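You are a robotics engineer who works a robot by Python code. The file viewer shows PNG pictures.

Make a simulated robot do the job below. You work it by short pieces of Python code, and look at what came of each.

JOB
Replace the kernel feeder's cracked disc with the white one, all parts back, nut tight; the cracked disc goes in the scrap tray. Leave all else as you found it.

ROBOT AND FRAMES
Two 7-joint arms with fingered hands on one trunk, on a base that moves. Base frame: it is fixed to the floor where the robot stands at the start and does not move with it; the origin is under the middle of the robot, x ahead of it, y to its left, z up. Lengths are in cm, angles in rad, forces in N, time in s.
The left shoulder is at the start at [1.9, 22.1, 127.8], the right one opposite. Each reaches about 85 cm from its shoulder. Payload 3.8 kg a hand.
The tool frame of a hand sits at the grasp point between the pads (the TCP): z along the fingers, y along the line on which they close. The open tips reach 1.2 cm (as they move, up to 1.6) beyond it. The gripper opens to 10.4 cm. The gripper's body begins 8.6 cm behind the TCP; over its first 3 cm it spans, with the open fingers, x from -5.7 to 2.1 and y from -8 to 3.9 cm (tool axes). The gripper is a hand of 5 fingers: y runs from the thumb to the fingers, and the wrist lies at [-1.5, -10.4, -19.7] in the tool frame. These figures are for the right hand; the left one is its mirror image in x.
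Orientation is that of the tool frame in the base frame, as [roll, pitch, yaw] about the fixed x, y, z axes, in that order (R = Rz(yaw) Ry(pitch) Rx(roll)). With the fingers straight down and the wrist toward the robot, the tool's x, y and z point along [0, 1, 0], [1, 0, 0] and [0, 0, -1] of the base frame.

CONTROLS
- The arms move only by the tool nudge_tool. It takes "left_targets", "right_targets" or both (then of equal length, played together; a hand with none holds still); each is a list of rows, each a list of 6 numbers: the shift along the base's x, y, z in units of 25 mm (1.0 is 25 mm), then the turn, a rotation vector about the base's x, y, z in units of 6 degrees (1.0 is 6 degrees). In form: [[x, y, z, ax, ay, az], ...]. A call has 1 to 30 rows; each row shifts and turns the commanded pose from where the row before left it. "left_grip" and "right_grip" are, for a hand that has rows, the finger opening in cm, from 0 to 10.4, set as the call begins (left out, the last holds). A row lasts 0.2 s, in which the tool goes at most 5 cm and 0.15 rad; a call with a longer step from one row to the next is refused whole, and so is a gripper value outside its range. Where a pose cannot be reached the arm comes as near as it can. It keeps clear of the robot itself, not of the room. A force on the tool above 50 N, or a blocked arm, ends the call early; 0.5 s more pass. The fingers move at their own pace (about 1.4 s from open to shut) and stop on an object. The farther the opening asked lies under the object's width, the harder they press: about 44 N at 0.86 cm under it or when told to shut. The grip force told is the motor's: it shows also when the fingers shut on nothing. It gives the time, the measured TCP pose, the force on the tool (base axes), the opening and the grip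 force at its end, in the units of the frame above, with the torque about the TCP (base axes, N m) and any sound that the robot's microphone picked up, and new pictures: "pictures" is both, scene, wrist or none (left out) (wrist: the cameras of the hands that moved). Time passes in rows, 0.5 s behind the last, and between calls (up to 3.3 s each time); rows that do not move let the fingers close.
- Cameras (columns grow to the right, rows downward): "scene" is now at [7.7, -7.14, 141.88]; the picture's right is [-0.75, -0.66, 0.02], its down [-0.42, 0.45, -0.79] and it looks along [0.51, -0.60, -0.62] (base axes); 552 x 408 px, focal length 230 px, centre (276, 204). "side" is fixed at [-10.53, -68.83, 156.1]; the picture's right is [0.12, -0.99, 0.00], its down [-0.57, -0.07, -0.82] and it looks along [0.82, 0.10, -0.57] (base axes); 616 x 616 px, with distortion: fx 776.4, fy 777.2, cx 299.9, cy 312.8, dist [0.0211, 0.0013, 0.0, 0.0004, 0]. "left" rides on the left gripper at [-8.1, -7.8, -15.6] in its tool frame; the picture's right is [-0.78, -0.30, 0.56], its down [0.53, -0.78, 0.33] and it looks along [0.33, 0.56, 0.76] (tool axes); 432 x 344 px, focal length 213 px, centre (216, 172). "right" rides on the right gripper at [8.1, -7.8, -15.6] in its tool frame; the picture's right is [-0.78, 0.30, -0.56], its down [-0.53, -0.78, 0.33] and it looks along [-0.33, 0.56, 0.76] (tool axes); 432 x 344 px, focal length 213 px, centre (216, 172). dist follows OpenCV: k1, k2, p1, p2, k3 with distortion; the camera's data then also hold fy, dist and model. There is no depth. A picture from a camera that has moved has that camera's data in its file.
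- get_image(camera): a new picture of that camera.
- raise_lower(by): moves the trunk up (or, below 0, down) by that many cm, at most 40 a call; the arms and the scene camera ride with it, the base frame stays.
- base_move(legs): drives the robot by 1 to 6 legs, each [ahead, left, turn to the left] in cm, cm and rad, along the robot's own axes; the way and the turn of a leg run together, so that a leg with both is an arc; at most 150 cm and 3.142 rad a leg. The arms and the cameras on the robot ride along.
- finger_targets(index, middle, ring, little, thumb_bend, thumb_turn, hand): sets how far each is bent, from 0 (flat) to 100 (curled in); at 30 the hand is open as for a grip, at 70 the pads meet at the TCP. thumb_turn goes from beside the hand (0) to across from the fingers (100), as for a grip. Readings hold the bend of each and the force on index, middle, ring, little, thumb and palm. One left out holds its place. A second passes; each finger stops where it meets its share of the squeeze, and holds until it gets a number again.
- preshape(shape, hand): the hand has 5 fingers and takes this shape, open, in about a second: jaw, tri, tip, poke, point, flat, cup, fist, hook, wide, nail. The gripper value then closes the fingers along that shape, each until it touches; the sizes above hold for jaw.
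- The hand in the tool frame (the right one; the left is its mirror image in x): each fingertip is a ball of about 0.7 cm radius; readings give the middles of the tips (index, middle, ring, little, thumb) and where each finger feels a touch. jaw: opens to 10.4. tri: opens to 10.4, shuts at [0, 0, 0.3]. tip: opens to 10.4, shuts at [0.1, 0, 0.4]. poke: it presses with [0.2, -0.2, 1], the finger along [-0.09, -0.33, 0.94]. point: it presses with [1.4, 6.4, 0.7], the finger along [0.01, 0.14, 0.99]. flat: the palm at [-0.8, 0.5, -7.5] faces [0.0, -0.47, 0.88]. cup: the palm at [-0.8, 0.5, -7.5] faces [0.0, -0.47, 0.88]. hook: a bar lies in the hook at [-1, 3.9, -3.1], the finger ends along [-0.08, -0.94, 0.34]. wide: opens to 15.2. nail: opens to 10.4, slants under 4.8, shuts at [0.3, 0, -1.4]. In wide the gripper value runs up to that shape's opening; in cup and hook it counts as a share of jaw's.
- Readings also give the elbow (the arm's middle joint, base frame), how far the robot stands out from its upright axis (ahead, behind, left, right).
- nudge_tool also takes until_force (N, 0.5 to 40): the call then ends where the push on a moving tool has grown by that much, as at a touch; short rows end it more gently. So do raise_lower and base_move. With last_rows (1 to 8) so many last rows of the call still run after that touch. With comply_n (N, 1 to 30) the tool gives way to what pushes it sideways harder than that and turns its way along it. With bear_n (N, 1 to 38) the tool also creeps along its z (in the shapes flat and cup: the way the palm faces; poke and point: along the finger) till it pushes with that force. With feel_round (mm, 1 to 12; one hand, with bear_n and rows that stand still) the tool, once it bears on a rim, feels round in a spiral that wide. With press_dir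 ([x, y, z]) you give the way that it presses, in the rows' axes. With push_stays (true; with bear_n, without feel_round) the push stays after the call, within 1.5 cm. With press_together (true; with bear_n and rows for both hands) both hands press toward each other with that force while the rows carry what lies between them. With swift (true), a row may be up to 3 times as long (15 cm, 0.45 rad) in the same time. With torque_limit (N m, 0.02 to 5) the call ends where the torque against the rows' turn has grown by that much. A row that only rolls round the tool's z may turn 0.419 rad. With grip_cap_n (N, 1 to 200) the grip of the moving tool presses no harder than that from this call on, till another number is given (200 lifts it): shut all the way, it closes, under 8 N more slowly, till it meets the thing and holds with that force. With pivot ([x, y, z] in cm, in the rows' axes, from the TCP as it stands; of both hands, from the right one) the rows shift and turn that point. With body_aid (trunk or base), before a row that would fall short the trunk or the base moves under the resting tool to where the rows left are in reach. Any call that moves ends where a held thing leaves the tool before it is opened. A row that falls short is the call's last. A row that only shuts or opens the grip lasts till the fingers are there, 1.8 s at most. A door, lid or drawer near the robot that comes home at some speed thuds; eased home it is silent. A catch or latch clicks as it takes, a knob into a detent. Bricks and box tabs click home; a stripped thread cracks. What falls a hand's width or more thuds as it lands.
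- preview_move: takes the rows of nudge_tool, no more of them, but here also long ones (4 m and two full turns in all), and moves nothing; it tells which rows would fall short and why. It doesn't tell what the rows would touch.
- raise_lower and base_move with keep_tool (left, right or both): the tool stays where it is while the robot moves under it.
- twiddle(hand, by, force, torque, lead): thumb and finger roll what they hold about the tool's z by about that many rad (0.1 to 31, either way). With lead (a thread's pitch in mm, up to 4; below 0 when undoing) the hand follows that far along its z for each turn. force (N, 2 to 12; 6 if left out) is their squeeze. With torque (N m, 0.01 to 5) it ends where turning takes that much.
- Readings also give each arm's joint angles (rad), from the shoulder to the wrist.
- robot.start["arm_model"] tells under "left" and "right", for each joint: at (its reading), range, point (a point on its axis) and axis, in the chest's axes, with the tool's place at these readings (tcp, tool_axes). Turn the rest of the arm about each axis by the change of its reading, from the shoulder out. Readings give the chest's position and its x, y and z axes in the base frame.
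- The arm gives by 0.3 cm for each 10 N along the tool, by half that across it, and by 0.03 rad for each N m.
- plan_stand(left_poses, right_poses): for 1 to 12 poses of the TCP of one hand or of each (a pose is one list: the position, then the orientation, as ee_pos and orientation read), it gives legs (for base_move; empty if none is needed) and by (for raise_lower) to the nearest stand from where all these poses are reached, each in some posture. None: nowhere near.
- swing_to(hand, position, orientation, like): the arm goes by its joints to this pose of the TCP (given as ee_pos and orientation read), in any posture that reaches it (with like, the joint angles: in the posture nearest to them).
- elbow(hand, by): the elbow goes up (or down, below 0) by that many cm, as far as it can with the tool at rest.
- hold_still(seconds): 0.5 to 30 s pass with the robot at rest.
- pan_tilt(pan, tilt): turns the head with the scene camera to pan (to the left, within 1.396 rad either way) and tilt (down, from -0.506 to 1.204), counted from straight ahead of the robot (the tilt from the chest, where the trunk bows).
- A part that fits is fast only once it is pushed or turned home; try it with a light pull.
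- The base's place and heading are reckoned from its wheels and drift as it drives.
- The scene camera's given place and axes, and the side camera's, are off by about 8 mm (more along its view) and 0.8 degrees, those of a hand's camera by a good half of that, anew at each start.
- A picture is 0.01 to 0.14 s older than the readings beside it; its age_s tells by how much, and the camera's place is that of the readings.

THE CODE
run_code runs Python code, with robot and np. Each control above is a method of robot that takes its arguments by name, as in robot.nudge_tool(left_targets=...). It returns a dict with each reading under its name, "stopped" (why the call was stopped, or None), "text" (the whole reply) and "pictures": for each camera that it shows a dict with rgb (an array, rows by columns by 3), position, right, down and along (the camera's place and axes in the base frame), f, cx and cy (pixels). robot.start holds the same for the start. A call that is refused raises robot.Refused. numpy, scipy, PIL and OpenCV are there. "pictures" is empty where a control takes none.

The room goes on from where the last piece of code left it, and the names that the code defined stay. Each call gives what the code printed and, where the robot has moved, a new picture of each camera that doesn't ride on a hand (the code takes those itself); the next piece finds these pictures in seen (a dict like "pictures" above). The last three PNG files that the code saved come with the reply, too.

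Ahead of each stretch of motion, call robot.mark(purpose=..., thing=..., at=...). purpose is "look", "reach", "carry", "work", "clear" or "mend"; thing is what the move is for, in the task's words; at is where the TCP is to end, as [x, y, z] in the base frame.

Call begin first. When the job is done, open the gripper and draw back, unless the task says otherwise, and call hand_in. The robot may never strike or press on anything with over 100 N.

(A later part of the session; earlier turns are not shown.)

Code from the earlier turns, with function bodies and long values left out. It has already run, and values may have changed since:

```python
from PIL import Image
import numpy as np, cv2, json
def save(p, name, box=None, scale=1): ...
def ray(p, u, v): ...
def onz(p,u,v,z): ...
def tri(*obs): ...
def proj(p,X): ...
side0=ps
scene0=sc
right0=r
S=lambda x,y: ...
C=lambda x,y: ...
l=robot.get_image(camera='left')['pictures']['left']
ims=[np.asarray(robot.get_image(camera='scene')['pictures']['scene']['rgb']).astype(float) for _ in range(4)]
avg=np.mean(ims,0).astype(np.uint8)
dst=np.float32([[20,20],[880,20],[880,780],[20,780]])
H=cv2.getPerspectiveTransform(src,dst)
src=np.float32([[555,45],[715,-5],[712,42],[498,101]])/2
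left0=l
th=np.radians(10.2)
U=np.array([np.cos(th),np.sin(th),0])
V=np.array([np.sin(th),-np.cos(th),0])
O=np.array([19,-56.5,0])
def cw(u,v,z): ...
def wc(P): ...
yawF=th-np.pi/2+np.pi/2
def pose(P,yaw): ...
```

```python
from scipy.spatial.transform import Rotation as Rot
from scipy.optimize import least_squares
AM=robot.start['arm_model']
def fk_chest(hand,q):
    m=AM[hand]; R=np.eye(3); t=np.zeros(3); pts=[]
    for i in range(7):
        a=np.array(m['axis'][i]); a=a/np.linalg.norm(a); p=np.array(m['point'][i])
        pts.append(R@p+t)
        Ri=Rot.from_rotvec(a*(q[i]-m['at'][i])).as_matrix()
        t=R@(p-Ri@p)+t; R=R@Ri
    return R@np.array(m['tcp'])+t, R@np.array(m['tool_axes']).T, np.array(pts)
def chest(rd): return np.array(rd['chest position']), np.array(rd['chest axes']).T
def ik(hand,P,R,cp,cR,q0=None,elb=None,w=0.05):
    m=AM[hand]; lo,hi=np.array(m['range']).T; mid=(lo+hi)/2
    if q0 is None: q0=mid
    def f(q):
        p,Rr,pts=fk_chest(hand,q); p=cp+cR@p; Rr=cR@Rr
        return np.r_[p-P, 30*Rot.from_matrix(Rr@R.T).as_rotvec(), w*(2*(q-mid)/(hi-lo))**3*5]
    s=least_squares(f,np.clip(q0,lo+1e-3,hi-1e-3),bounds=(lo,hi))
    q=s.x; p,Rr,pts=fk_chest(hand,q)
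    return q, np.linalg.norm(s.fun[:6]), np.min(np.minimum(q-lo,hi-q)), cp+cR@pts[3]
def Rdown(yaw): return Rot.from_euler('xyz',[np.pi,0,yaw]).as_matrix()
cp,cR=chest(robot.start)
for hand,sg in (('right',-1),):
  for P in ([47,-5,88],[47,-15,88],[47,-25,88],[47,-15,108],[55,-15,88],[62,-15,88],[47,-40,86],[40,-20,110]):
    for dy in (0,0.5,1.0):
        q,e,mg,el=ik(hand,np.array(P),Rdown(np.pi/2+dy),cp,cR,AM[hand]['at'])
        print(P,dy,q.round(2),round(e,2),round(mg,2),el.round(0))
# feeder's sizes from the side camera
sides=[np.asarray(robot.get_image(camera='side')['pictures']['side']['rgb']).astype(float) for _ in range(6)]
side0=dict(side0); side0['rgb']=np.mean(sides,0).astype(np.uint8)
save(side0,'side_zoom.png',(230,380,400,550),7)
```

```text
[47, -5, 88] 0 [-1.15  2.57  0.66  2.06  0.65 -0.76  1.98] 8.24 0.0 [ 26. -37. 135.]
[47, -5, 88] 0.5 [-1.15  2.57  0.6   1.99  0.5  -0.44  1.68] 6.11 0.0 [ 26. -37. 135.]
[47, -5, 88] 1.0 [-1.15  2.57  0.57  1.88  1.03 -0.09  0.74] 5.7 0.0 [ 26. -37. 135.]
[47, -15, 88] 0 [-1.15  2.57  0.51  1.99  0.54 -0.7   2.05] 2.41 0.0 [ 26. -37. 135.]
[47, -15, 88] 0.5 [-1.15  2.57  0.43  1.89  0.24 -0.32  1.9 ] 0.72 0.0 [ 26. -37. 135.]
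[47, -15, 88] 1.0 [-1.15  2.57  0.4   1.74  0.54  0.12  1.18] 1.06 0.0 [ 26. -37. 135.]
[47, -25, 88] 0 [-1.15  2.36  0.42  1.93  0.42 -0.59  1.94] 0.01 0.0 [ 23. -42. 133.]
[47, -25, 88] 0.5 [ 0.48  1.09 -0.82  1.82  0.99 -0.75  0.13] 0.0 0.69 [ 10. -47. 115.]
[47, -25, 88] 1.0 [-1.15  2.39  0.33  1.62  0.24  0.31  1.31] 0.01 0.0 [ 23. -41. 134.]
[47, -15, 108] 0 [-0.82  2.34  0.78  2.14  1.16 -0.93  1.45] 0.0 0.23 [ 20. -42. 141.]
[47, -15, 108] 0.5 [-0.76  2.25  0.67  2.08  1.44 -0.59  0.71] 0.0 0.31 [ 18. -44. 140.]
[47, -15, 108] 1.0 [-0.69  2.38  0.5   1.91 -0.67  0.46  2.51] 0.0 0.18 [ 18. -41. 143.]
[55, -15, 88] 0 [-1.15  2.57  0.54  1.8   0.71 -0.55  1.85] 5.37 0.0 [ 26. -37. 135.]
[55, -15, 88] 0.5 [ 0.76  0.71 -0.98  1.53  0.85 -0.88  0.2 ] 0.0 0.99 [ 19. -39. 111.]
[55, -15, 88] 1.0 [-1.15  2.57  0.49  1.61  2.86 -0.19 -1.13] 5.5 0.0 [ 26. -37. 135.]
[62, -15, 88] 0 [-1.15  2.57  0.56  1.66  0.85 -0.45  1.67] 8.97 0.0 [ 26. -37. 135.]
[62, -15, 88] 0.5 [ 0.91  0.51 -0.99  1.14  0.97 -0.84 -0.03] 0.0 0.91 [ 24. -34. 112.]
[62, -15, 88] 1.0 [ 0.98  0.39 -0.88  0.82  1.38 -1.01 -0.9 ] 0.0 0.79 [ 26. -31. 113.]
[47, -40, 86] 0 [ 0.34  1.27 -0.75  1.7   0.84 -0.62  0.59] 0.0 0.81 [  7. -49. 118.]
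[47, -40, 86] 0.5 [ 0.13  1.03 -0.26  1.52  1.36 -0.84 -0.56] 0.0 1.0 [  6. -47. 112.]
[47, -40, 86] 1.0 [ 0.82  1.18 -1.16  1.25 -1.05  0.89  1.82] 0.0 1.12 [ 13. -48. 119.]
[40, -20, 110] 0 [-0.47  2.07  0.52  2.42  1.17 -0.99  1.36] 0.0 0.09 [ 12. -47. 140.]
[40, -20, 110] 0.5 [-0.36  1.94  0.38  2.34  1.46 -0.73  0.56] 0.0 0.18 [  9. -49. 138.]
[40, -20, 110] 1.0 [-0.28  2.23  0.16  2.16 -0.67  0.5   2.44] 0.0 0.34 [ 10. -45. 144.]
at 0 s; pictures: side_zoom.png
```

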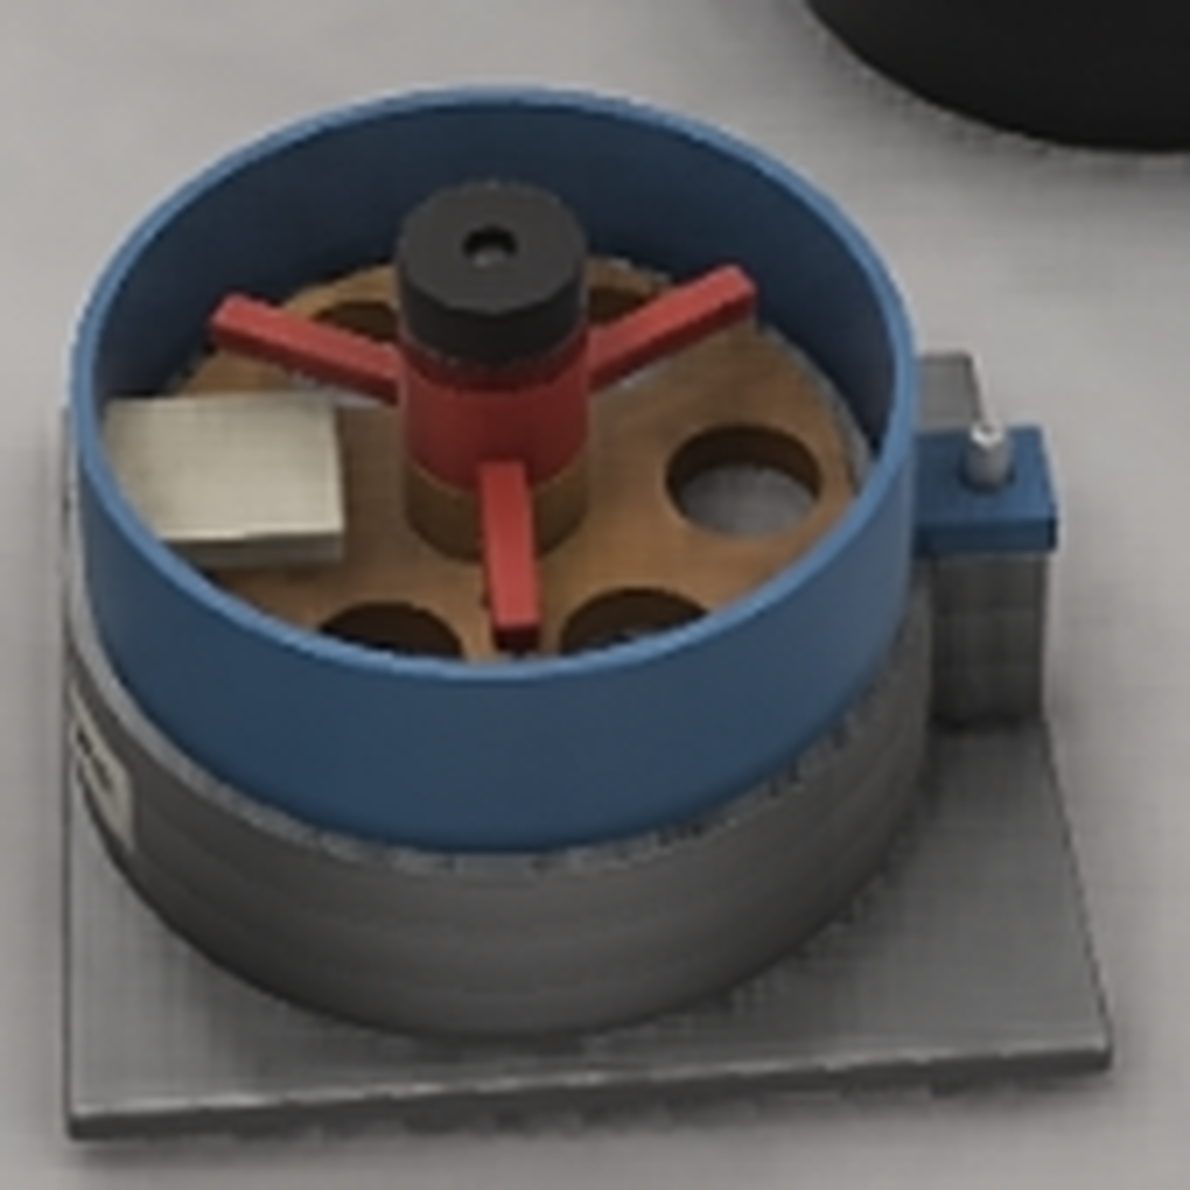

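```python
for P in ([38,-26,108],[40,-28,106],[42,-22,108]):
    q,e,mg,el=ik('right',np.array(P),Rdown(np.pi/2),cp,cR,[0.6,0.8,-0.9,2.0,0.8,-1.1,1.0])
    print(P,q.round(2),round(e,2),round(mg,2),el.round(0))
for P in ([38,26,108],[35,22,108]):
    q,e,mg,el=ik('left',np.array(P),Rdown(np.pi/2),cp,cR,AM['left']['at'])
    print(P,q.round(2),round(e,2),round(mg,2),el.round(0))
print(robot.preview_move(left_targets=[[-4/2.5,31/2.5,0,0,0,0]])['text'])
for name,poses in dict(all=[pose(cw(34.6,10.8,88),yawF+np.pi/2),pose(cw(26,63,88),yawF+np.pi/2),pose(cw(16,86,92),yawF+np.pi/2)]).items():
    r=robot.plan_stand(right_poses=poses); print(name,{k:v for k,v in r.items() if k!='pictures'})
```

```text
[38, -26, 108] [-0.06  1.54  0.09  2.47  1.02 -1.21  0.99] 0.01 0.04 [  5. -51. 127.]
[40, -28, 106] [ 0.52  1.57 -0.56  2.38  1.   -1.1   0.95] 0.0 0.13 [  5. -51. 128.]
[42, -22, 108] [ 1.28  1.32 -1.24  2.35  0.97 -1.3   1.07] 0.0 0.17 [ 12. -50. 126.]
[38, 26, 108] [ 0.34  1.58 -0.32  2.47  1.04 -1.17  1.01] 0.01 0.04 [  5.  51. 128.]
[35, 22, 108] [ 1.42  1.46 -1.38  2.51  1.03 -1.3   1.12] 1.97 0.0 [  8.  51. 127.]
every row is in reach
left fingertips at the last pose, as now bent (base frame): [[44.2, 23.1, 107.4], [44.3, 24.8, 107.3], [44.4, 26.5, 107.6], [44.1, 28.0, 109.5], [32.5, 23.7, 107.5]]
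all {'stopped': None, 'text': 'legs: [[-7.5, -90.0, 0.0], [0.0, 0.0, 0.524]]\nby: -30.0', 'legs': [[-7.5, -90.0, 0.0], [0.0, 0.0, 0.524]], 'by': -30.0}
at 0 s; pictures: scene, side
```

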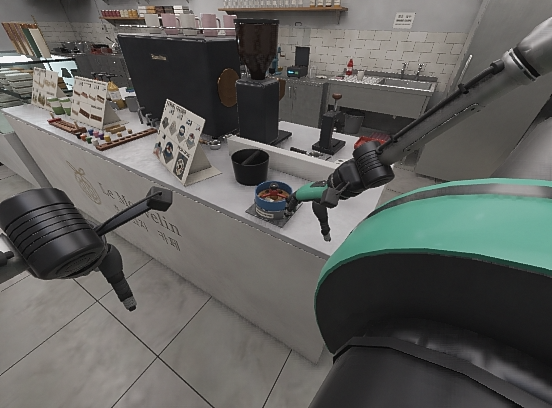

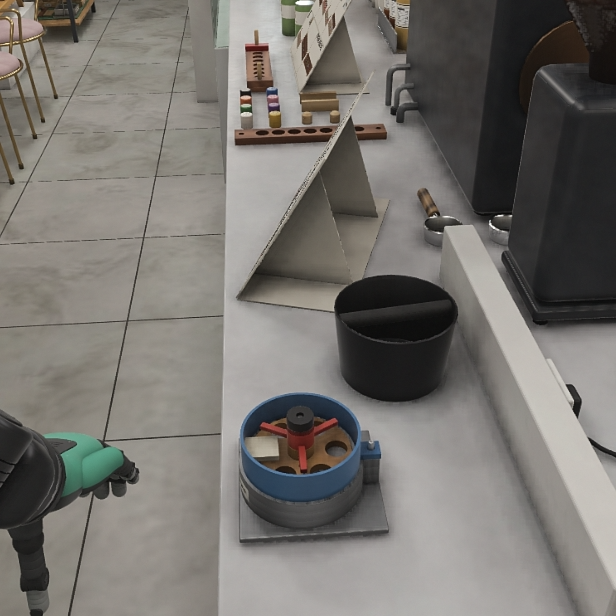

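```python
last={}
def upd(r):
    global last
    for k,v in r.items():
        if k not in('pictures',): last[k]=v
    return r
upd(robot.start)
def Rof(hand,r=None): return Rot.from_euler('xyz',(r or last)[hand+'_orientation']).as_matrix()
def Pof(hand,r=None): return np.array((r or last)[hand+'_ee_pos'],float)
def show(r,hand='right'):
    print('stopped:',r.get('stopped'),'| t',r.get('clock'))
    for h in ([hand] if isinstance(hand,str) else hand):
        print(h,'pos',r[h+'_ee_pos'],'ori',r[h+'_orientation'],'F',r[h+'_contact_force'],'T',r[h+'_wrist_torque'],'w',r[h+'_grip_width'],'gf',r[h+'_grasp_force'])
        print('   ff',r[h+'_finger forces'],'q',r[h+'_joint angles'],'elb',r[h+'_elbow'])
    extra=[k for k in r if k not in robot.start]
    for k in extra: print('   ',k,':',r[k])
def rows_line(d,rv=(0,0,0),step=4.0,rstep=0.13,n=None):
    d=np.array(d,float); rv=np.array(rv,float)
    if n is None: n=max(1,int(np.ceil(np.linalg.norm(d)/step)),int(np.ceil(np.linalg.norm(rv)/rstep)))
    return [list(d/n/2.5)+list(rv/n/np.radians(6))]*n
robot.mark(purpose='reach',thing='kernel feeder (arms to ready posture)',at=[43,14,105])
r=upd(robot.nudge_tool(left_targets=rows_line(np.array([43,14,105])-Pof('left')))); show(r,'left')
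q,e,mg,el=ik('right',np.array([47,-26,104]),Rdown(np.pi/2),cp,cR,[0.6,0.8,-0.9,2.0,0.8,-1.1,1.0],w=0.05)
print(q,e,mg,el)
robot.mark(purpose='reach',thing='kernel feeder (arms to ready posture)',at=[47,-26,104])
r=upd(robot.swing_to(hand='right',position=[47,-26,104],orientation=[np.pi,0,np.pi/2],like=[0.7,0.8,-0.9,2.1,0.8,-1.3,0.9])); show(r)
print(r['stands out'],r['chest position'])
sc=robot.get_image(camera='scene')['pictures']['scene']; scene1=sc
save(sc,'scene_zoom.png',(280,100,460,240),6)
```

```text
stopped: None | t 1.8
left pos [43.04, 13.9, 104.98] ori [3.141, 0.003, 1.568] F [0.4, -0.1, -0.4] T [-0.04, -0.01, -0.01] w 10.36 gf 0.1
   ff [0.1, 0.1, 0.0, 0.1, 0.0, 0.0] q [1.333, 1.018, -1.396, 2.271, 0.815, -1.41, 1.274] elb [19.05, 45.55, 123.56]
    left joints allow a turn about the tool's z of : [4.014, -1.745]
[ 1.07496453  1.28472356 -1.1276691   2.13402647  0.9177741  -1.16336103
  0.91498509] 0.001143509197011013 0.37924353017330104 [ 11.93550658 -49.37944498 123.51004306]
stopped: None | t 4.5
right pos [47.01, -26.02, 103.94] ori [3.139, 0.002, 1.57] F [0.5, -0.3, -0.5] T [0.03, 0.01, -0.04] w 10.37 gf 0.1
   ff [0.0, 0.1, 0.0, 0.1, 0.0, 0.1] q [0.7, 1.185, -0.702, 2.135, 0.852, -1.279, 0.822] elb [11.54, -48.61, 119.25]
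[54.6, 37.9, 51.8, 56.1] [-2.04, -0.03, 127.93]
at 5 s; pictures: scene, side, scene_zoom.png
```

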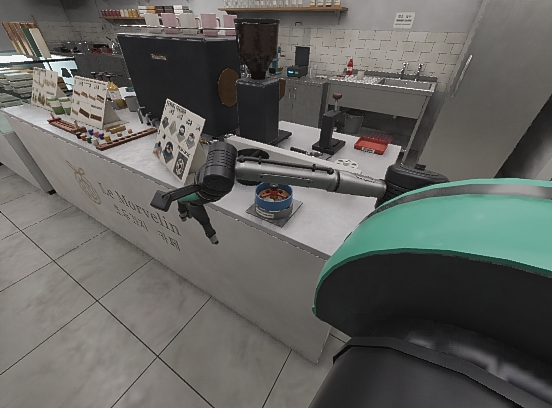

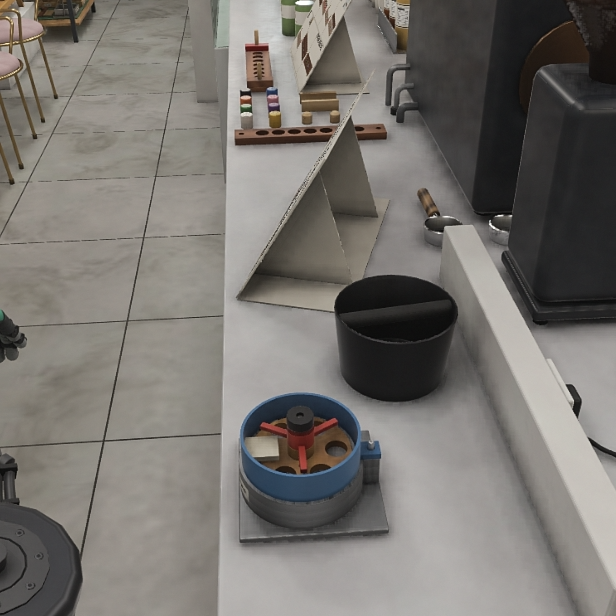

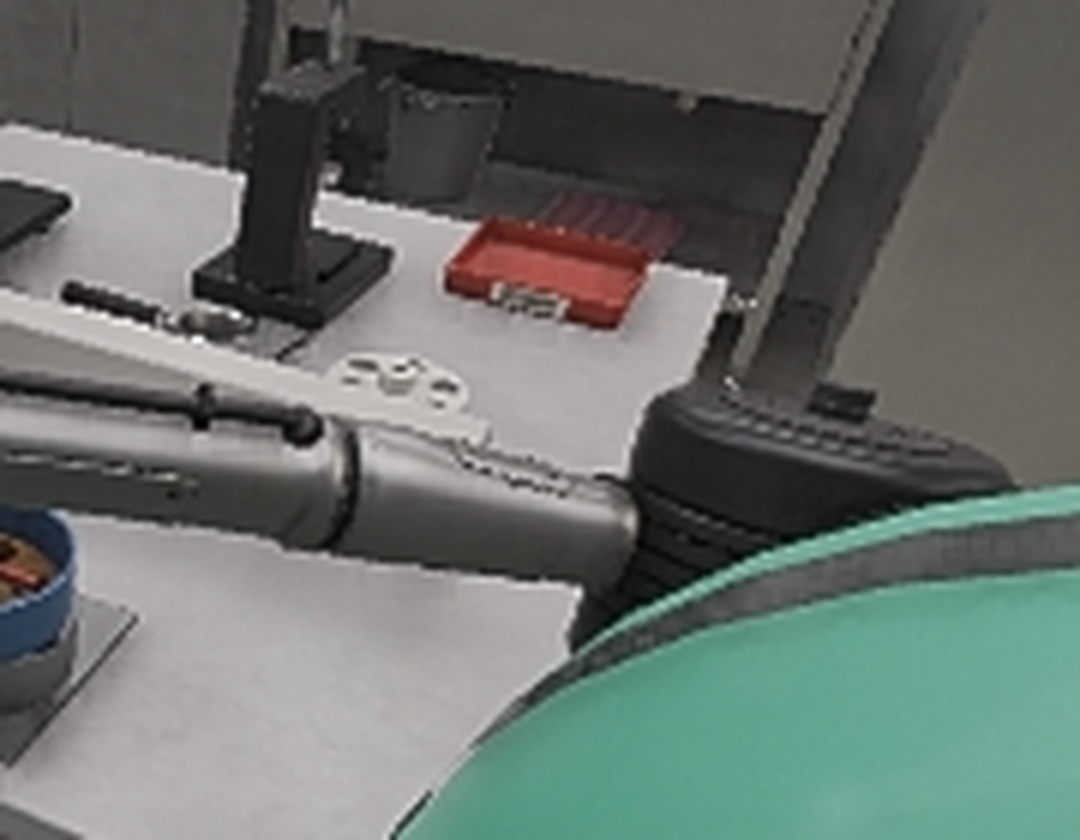

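```python
Z=lambda x,y:(scene1,280+x/6,100+y/6)
print('disc',onz(*Z(398,385),85).round(1), wc(onz(*Z(398,385),85)).round(1), wc(onz(*Z(330,380),85)).round(1),wc(onz(*Z(468,400),85)).round(1))
for x,y,z in [(446,292,84),(618,328,84),(488,217,87),(650,250,87),(727,278,84),(190,295,84),(320,328,84),(392,265,84),(490,425,93)]:
    print((x,y),onz(*Z(x,y),z).round(1),wc(onz(*Z(x,y),z)).round(1))
print('wall', tri((side0,890/2,454/2),(scene0,200+135/5,110+140/5)), tri((side0,945/2,450/2),(scene0,200+170/5,110+125/5)))
print(wc(onz(side0,890/2,454/2,95)),wc(onz(side0,945/2,450/2,95)),wc(onz(side0,1230/2,1185/2,95)))
print(robot.preview_move(right_targets=[[0,0,0,0,0,0]])['text'])
# how far can the arm reach straight ahead at counter height?
for x in (70,80,90,100,110,120):
    r=robot.plan_stand(right_poses=[[x,-22,88,np.pi,0,np.pi/2]]); print(x,r['legs'],r['by'])
```

```text
disc [  50.4 -112.1   85. ] [21.1 60.2 85. ] [26.4 57.8 85. ] [15.2 61.  85. ]
(446, 292) [  57.1 -134.8   84. ] [23.6 83.8 84. ]
(618, 328) [  41.4 -139.1   84. ] [ 7.4 85.2 84. ]
(488, 217) [  59.9 -148.5   87. ] [24.  97.8 87. ]
(650, 250) [  44.2 -152.1   87. ] [ 7.9 98.6 87. ]
(727, 278) [  37.8 -158.6   84. ] [  0.4 103.8  84. ]
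(190, 295) [  74.9 -116.2   84. ] [44.5 68.7 84. ]
(320, 328) [  62.  -118.9   84. ] [31.3 69.  84. ]
(392, 265) [  64.1 -136.9   84. ] [30.2 87.1 84. ]
(490, 425) [ 36.8 -96.5  93. ] [10.4 42.5 93. ]
wall (array([105.92377773, -79.35428367,  93.26083962]), [0.64, 0.64]) (array([105.34907118, -83.72613486,  94.02822345]), [0.81, 0.81])
[79.6759548  37.32867006 95.        ] [80.07377922 41.9761481  95.        ] [10.61423233 37.95330627 95.        ]
every row is in reach
right fingertips at the last pose, as now bent (base frame): [[52.8, -25.4, 103.7], [52.9, -27.1, 103.6], [52.9, -28.8, 104.0], [52.7, -30.3, 105.9], [41.1, -26.0, 103.8]]
70 [[7.5, 0.0, 0.0]] -10.0
80 [[22.5, 0.0, 0.0]] 0.0
90 [[22.5, 0.0, 0.0]] -20.0
100 [[37.5, 0.0, 0.0]] -10.0
110 [[52.5, 0.0, 0.0]] 0.0
120 [[52.5, 0.0, 0.0]] -20.0
at 5 s; pictures: scene, side
```

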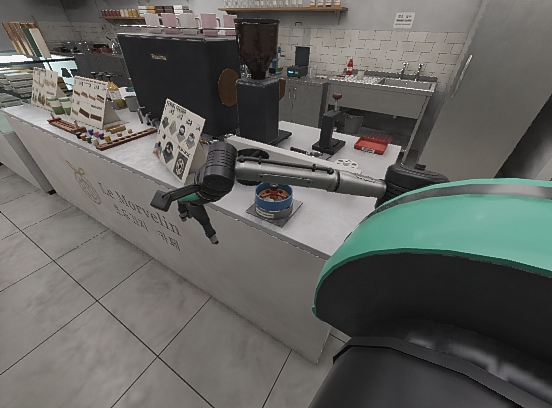

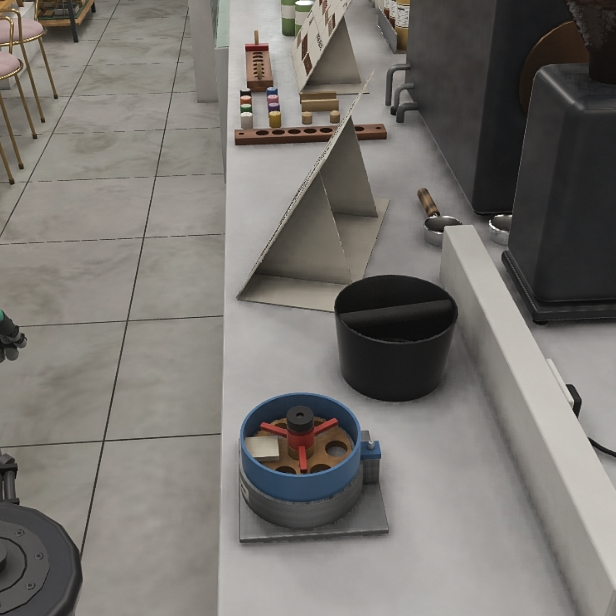

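```python
robot.mark(purpose='look',thing='way to the white disc and scrap tray',at=list(Pof('right')))
r=upd(robot.pan_tilt(pan=-1.39,tilt=0.6)); scene2=r['pictures']['scene']
print({k:v for k,v in scene2.items() if k!='rgb'})
save(scene2,'scene_full.png',None,2.5)
right1=robot.get_image(camera='right')['pictures']['right']; save(right1,'right.png',None,2.5)
```

```text
{'position': array([  3.16,  -9.55, 142.39]), 'right': array([-0.9829, -0.1814,  0.0313]), 'down': array([-0.1287,  0.5555, -0.8215]), 'along': array([ 0.1316, -0.8115, -0.5694]), 'f': 230.5, 'cx': 276.0, 'cy': 204.0, 'age_s': 0.044}
at 6 s; pictures: scene, side, scene_full.png, right.png
```

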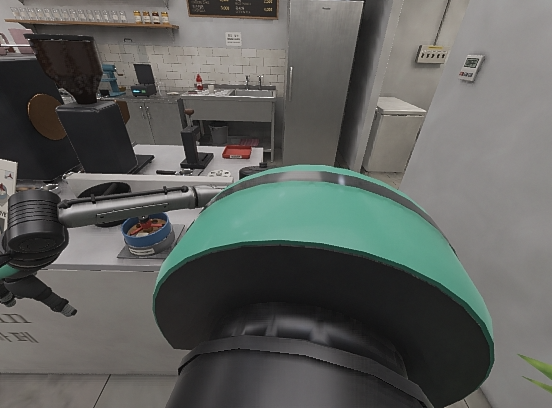

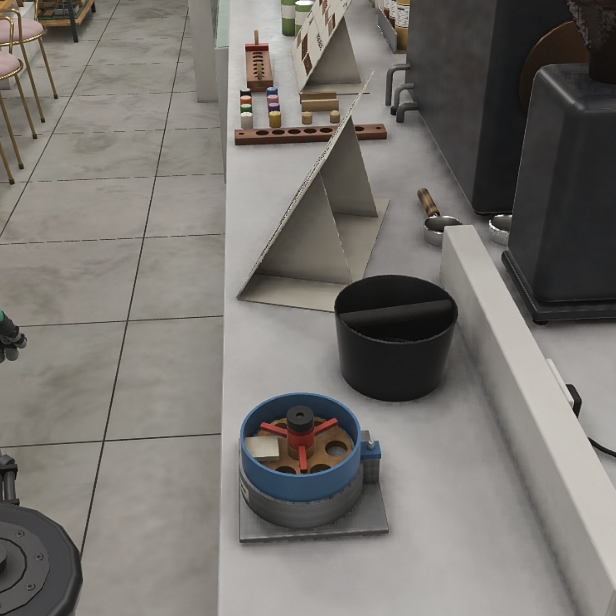

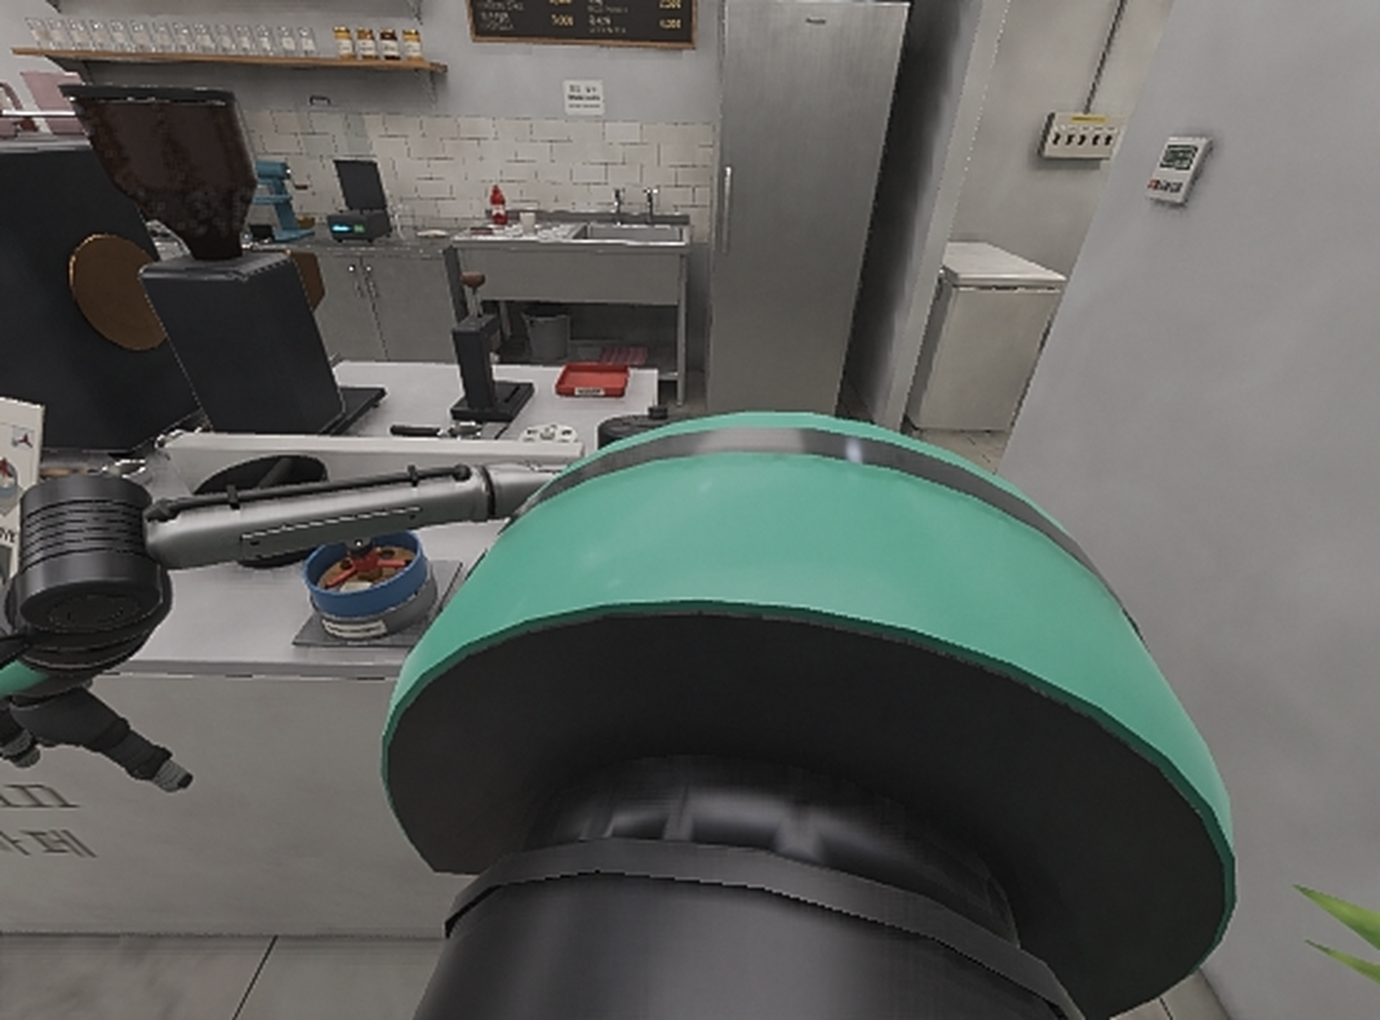

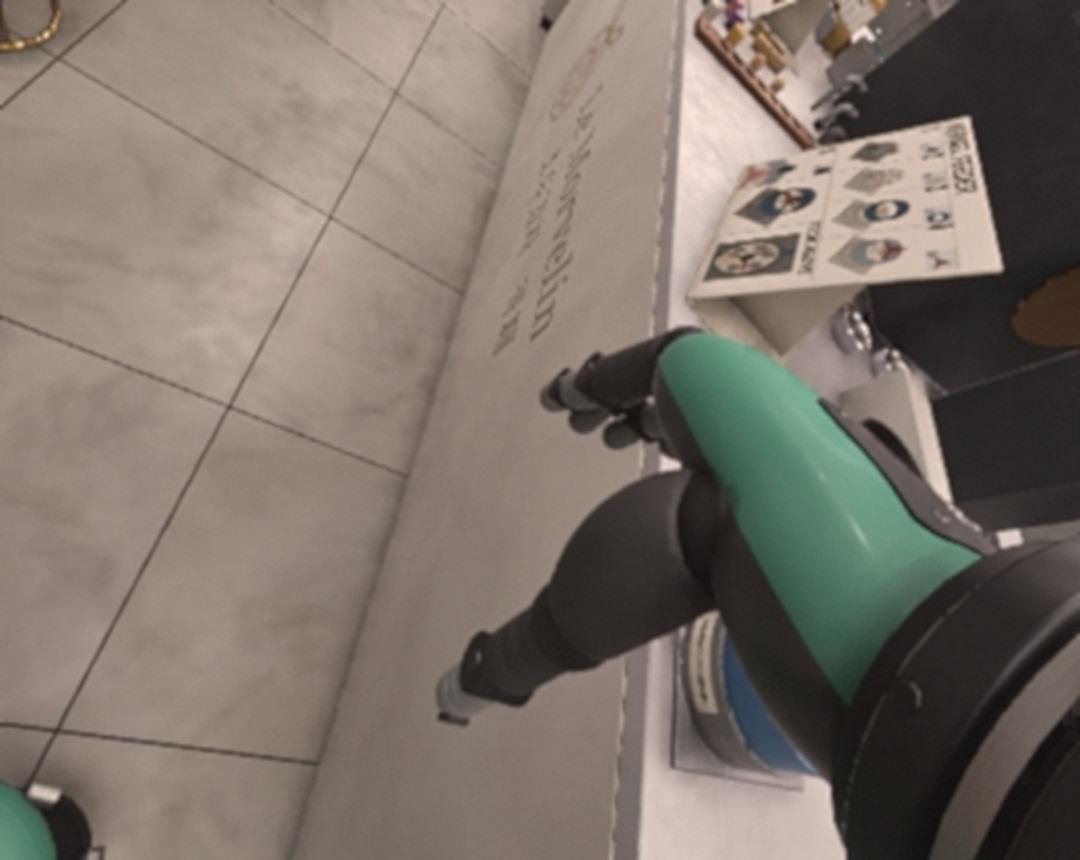

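```python
for x,y in [(1200,975),(1228,1018),(905,432),(1010,440),(275,938),(0,935)]:
    print((x,y),onz(scene2,x/2.5,y/2.5,0).round(0),wc(onz(scene2,x/2.5,y/2.5,0)).round(0))
for z in (40,60,80,100): print('plant',z,wc(onz(scene2,1295/2.5,885/2.5,z)).round(0))
o,d=ray(scene2,1000/2.5,470/2.5); print('wall end dir',wc(o).round(0),d@U,d@V)
src=np.float32([[968,116],[1003,269],[688,298],[745,166]])/2.5-0.5
dst=np.float32([[20,20],[1040,20],[1040,740],[20,740]])
H=cv2.getPerspectiveTransform(src,dst)
ims=[np.asarray(robot.get_image(camera='right')['pictures']['right']['rgb']).astype(float) for _ in range(4)]
Image.fromarray(cv2.warpPerspective(np.mean(ims,0).astype(np.uint8),H,(1060,760),flags=cv2.INTER_CUBIC)).save('card.png')
```

```text
(1200, 975) [-96. -71.   0.] [-116.   -6.    0.]
(1228, 1018) [-98. -65.   0.] [-117.  -13.    0.]
(905, 432) [ -66. -314.    0.] [-129.  238.    0.]
(1010, 440) [-122. -318.    0.] [-185.  232.    0.]
(275, 938) [ 91. -41.   0.] [74. -2.  0.]
(0, 935) [146. -31.   0.] [129.  -2.   0.]
plant 40 [-111.   -5.   40.]
plant 60 [-90. -14.  60.]
plant 80 [-70. -22.  80.]
plant 100 [-50. -31. 100.]
wall end dir [ -7. -49. 142.] -0.4833582390008739 0.7593707724122282
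at 6 s; pictures: card.png
```

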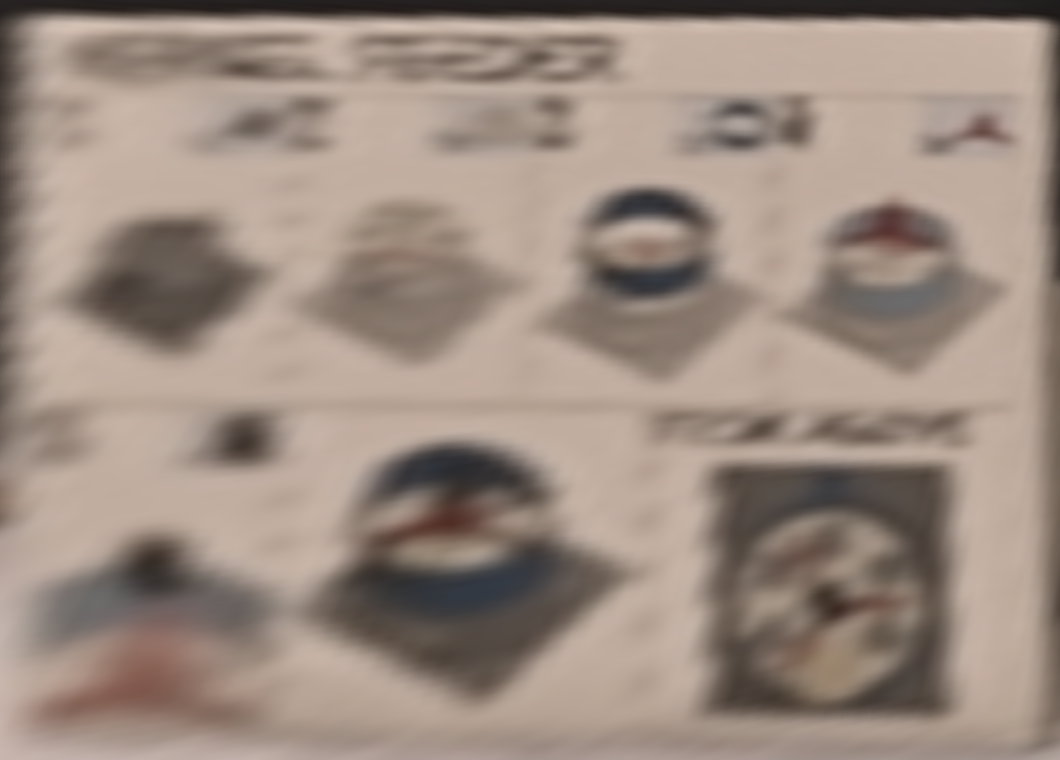

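```python
def arc_leg(cur,goal):
    x,y,h=cur; X,Y,Hh=goal; ph=Hh-h
    c=np.array([[np.cos(h),np.sin(h)],[-np.sin(h),np.cos(h)]])@np.array([X-x,Y-y])
    if abs(ph)<1e-6: return [c[0],c[1],0.]
    A=np.array([[np.sin(ph),-(1-np.cos(ph))],[1-np.cos(ph),np.sin(ph)]])/ph
    a=np.linalg.solve(A,c); return [float(a[0]),float(a[1]),float(ph)]
def sim_leg(cur,leg,n=10):
    x,y,h=cur; out=[]
    for i in range(n*20):
        hh=h+leg[2]/(n*20)/2
        x+=(leg[0]*np.cos(hh)-leg[1]*np.sin(hh))/(n*20); y+=(leg[0]*np.sin(hh)+leg[1]*np.cos(hh))/(n*20); h+=leg[2]/(n*20)
        if i%20==19: out.append((x,y,h))
    return out
def body(pose_,p):
    x,y,h=pose_; return wc([x+p[0]*np.cos(h)-p[1]*np.sin(h), y+p[0]*np.sin(h)+p[1]*np.cos(h),0])[:2].round(0)
g=cw(42,-38,0); goal=(g[0],g[1],th-np.pi/2)
leg=arc_leg(last['robot x, y, heading'],goal); print(goal,leg)
for p in sim_leg(last['robot x, y, heading'],leg):
    print('c',body(p,(0,0)),'Lfing',body(p,(50,19)),'Lelb',body(p,(19,52)),'R',body(p,(47,-26)),'rear',body(p,(-38,0)),body(p,(-30,25)))
for P in ([49,-7,88],[49,-7,95],[49,-7,106],[49,-30,86],[63,-15,86],[63,-30,86]):
  for dy in (-0.4,0,0.5,1.0):
    q,e,mg,el=ik('right',np.array(P),Rdown(np.pi/2+dy),cp,cR,last['right_joint angles'])
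    print(P,dy,q.round(2),round(e,2),round(mg,2),el.round(0))
```

```text
(np.float64(53.606995402563996), np.float64(-11.66300780374631), np.float64(-1.392772743091475)) [52.831453317478605, 27.544351346570284, -1.3937727430914748]
c [ -3. -60.] Lfing [ 51. -63.] Lelb [  31. -104.] R [ 34. -21.] rear [-39. -72.] [-24. -94.]
c [  3. -61.] Lfing [ 56. -56.] Lelb [ 43. -99.] R [ 34. -17.] rear [-31. -78.] [-13. -97.]
c [  9. -61.] Lfing [ 61. -48.] Lelb [ 54. -93.] R [ 33. -13.] rear [-22. -82.] [ -2. -98.]
c [ 15. -60.] Lfing [ 65. -40.] Lelb [ 64. -85.] R [32. -9.] rear [-13. -85.] [  9. -98.]
c [ 20. -58.] Lfing [ 67. -32.] Lelb [ 73. -77.] R [31. -5.] rear [ -4. -87.] [ 20. -97.]
c [ 26. -55.] Lfing [ 68. -23.] Lelb [ 80. -66.] R [29. -1.] rear [  6. -87.] [ 31. -94.]
c [ 31. -52.] Lfing [ 68. -14.] Lelb [ 86. -55.] R [26.  2.] rear [ 15. -86.] [ 41. -89.]
c [ 35. -48.] Lfing [67. -5.] Lelb [ 90. -44.] R [23.  5.] rear [ 25. -84.] [ 51. -83.]
c [ 39. -43.] Lfing [65.  4.] Lelb [ 93. -31.] R [20.  7.] rear [ 34. -81.] [ 59. -76.]
c [ 42. -38.] Lfing [61. 12.] Lelb [ 94. -19.] R [16.  9.] rear [ 42. -76.] [ 67. -68.]
[49, -7, 88] -0.4 [ 0.96  0.49 -1.4   1.69  0.35 -1.51  1.62] 0.0 0.5 [ 24. -33. 112.]
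[49, -7, 88] 0 [ 0.8   0.59 -1.22  1.77  0.33 -1.26  1.16] 0.0 0.74 [ 21. -36. 110.]
[49, -7, 88] 0.5 [ 0.73  0.66 -1.09  1.75  0.61 -0.98  0.51] 0.0 0.76 [ 19. -38. 110.]
[49, -7, 88] 1.0 [ 0.76  0.65 -1.04  1.6   1.11 -0.91 -0.28] 0.0 0.91 [ 20. -38. 110.]
[49, -7, 95] -0.4 [ 1.32  0.54 -1.63  1.81  0.64 -1.53  1.76] 0.0 0.47 [ 27. -35. 120.]
[49, -7, 95] 0 [ 1.1   0.67 -1.4   1.89  0.55 -1.33  1.27] 0.0 0.62 [ 24. -38. 117.]
[49, -7, 95] 0.5 [ 0.95  0.75 -1.19  1.87  0.75 -1.06  0.6 ] 0.0 0.64 [ 21. -40. 115.]
[49, -7, 95] 1.0 [ 0.93  0.74 -1.11  1.72  1.2  -0.98 -0.17] 0.0 0.79 [ 21. -40. 114.]
[49, -7, 106] -0.4 [ 1.75  0.55 -1.78  1.9   1.01 -1.53  1.8 ] 0.0 0.48 [ 28. -35. 131.]
[49, -7, 106] 0 [ 1.54  0.71 -1.57  1.98  0.89 -1.38  1.34] 0.0 0.53 [ 26. -39. 126.]
[49, -7, 106] 0.5 [ 1.33  0.81 -1.33  1.96  1.03 -1.16  0.68] 0.0 0.56 [ 24. -41. 123.]
[49, -7, 106] 1.0 [ 1.24  0.8  -1.19  1.81  1.39 -1.09 -0.06] 0.0 0.7 [ 23. -41. 121.]
[49, -30, 86] -0.4 [ 0.56  1.   -0.95  1.8   0.38 -1.13  1.28] 0.0 0.71 [ 12. -45. 113.]
[49, -30, 86] 0 [ 0.47  1.07 -0.85  1.78  0.59 -0.84  0.79] 0.0 0.74 [ 11. -47. 114.]
[49, -30, 86] 0.5 [ 0.42  1.05 -0.7   1.64  1.15 -0.73 -0.14] 0.0 0.87 [ 10. -46. 114.]
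[49, -30, 86] 1.0 [ 0.47  0.9  -0.57  1.41  1.5  -1.03 -0.97] 0.0 0.98 [ 12. -44. 111.]
[63, -15, 86] -0.4 [ 0.97  0.35 -1.16  1.08  0.37 -1.14  1.22] 0.0 0.75 [ 26. -30. 112.]
[63, -15, 86] 0 [ 0.92  0.44 -1.07  1.13  0.53 -0.93  0.74] 0.0 0.84 [ 24. -32. 111.]
[63, -15, 86] 0.5 [ 0.92  0.45 -0.99  1.02  0.99 -0.8  -0.1 ] 0.0 0.85 [ 24. -33. 112.]
[63, -15, 86] 1.0 [ 1.02  0.29 -0.85  0.62  1.39 -0.99 -1.03] 0.0 0.58 [ 27. -28. 114.]
[63, -30, 86] -0.4 [ 0.87  0.61 -0.97  1.12  0.47 -1.    0.97] 0.0 1.01 [ 22. -37. 112.]
[63, -30, 86] 0 [ 0.83  0.65 -0.88  1.1   0.75 -0.82  0.38] 0.0 1.05 [ 21. -38. 112.]
[63, -30, 86] 0.5 [ 0.84  0.56 -0.69  0.86  1.19 -0.87 -0.58] 0.0 0.83 [ 22. -36. 112.]
[63, -30, 86] 1.0 [ 1.13  0.33 -0.46  0.2   1.26 -1.14 -1.49] 0.82 0.16 [ 28. -30. 117.]
at 6 s; pictures: none, as the robot has not moved
```

```python
cur=last['robot x, y, heading']
m=cw(16,-45,0); mid=(m[0],m[1],-0.6)
l1=arc_leg(cur,mid); l2=arc_leg(mid,goal); print(l1,l2)
for p in sim_leg(cur,l1,4)+sim_leg(mid,l2,4):
    print('c',body(p,(0,0)),'Lfing',body(p,(50,19)),'R',body(p,(47,-26)),'rear',body(p,(-38,0)))
robot.mark(purpose='reach',thing='kernel feeder',at=list(cw(16,9,104).round(1)))
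r=upd(robot.base_move(legs=[l1,l2])); show(r,['left','right']); print(r['robot x, y, heading'])
r=upd(robot.pan_tilt(pan=-0.15,tilt=0.8)); scene3=r['pictures']['scene']
save(scene3,'scene_full.png',None,2.5)
right2=robot.get_image(camera='right')['pictures']['right']; save(right2,'right.png',None,2.5)
left2=robot.get_image(camera='left')['pictures']['left']; save(left2,'left.png',None,2.5)
```

```text
[28.80234434127195, -1.1339557893184973, -0.601] [16.93552865626595, 21.84908938460787, -0.7927727430914749]
c [ -2. -57.] Lfing [ 52. -59.] R [ 34. -17.] rear [-38. -69.]
c [  5. -54.] Lfing [ 58. -48.] R [35. -9.] rear [-29. -71.]
c [ 11. -50.] Lfing [ 62. -36.] R [33. -1.] rear [-20. -72.]
c [ 16. -45.] Lfing [ 65. -23.] R [31.  7.] rear [-11. -72.]
c [ 23. -45.] Lfing [ 67. -14.] R [28.  8.] rear [  2. -77.]
c [ 30. -44.] Lfing [67. -5.] R [24.  9.] rear [ 15. -79.]
c [ 36. -42.] Lfing [65.  4.] R [20. 10.] rear [ 29. -79.]
c [ 42. -38.] Lfing [61. 12.] R [16.  9.] rear [ 42. -76.]
stopped: None | t 10.9
left pos [75.39, -51.15, 105.18] ori [3.141, -0.002, 0.196] F [-0.9, 0.4, 0.5] T [0.01, -0.05, -0.01] w 10.36 gf 0.0
   ff [0.0, 0.1, 0.1, 0.0, 0.0, 0.1] q [1.335, 1.016, -1.395, 2.272, 0.817, -1.415, 1.274] elb [101.93, -21.87, 123.71]
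right pos [37.17, -62.7, 104.03] ori [3.139, 0.002, 0.196] F [-0.4, 0.6, 0.4] T [-0.02, 0.0, 0.0] w 10.37 gf 0.0
   ff [0.0, 0.0, 0.1, 0.0, 0.0, 0.0] q [0.7, 1.187, -0.702, 2.135, 0.852, -1.276, 0.822] elb [8.14, -32.53, 118.99]
[53.44, -11.65, -1.371]
at 13 s; pictures: scene, side, scene_full.png, right.png, left.png
```

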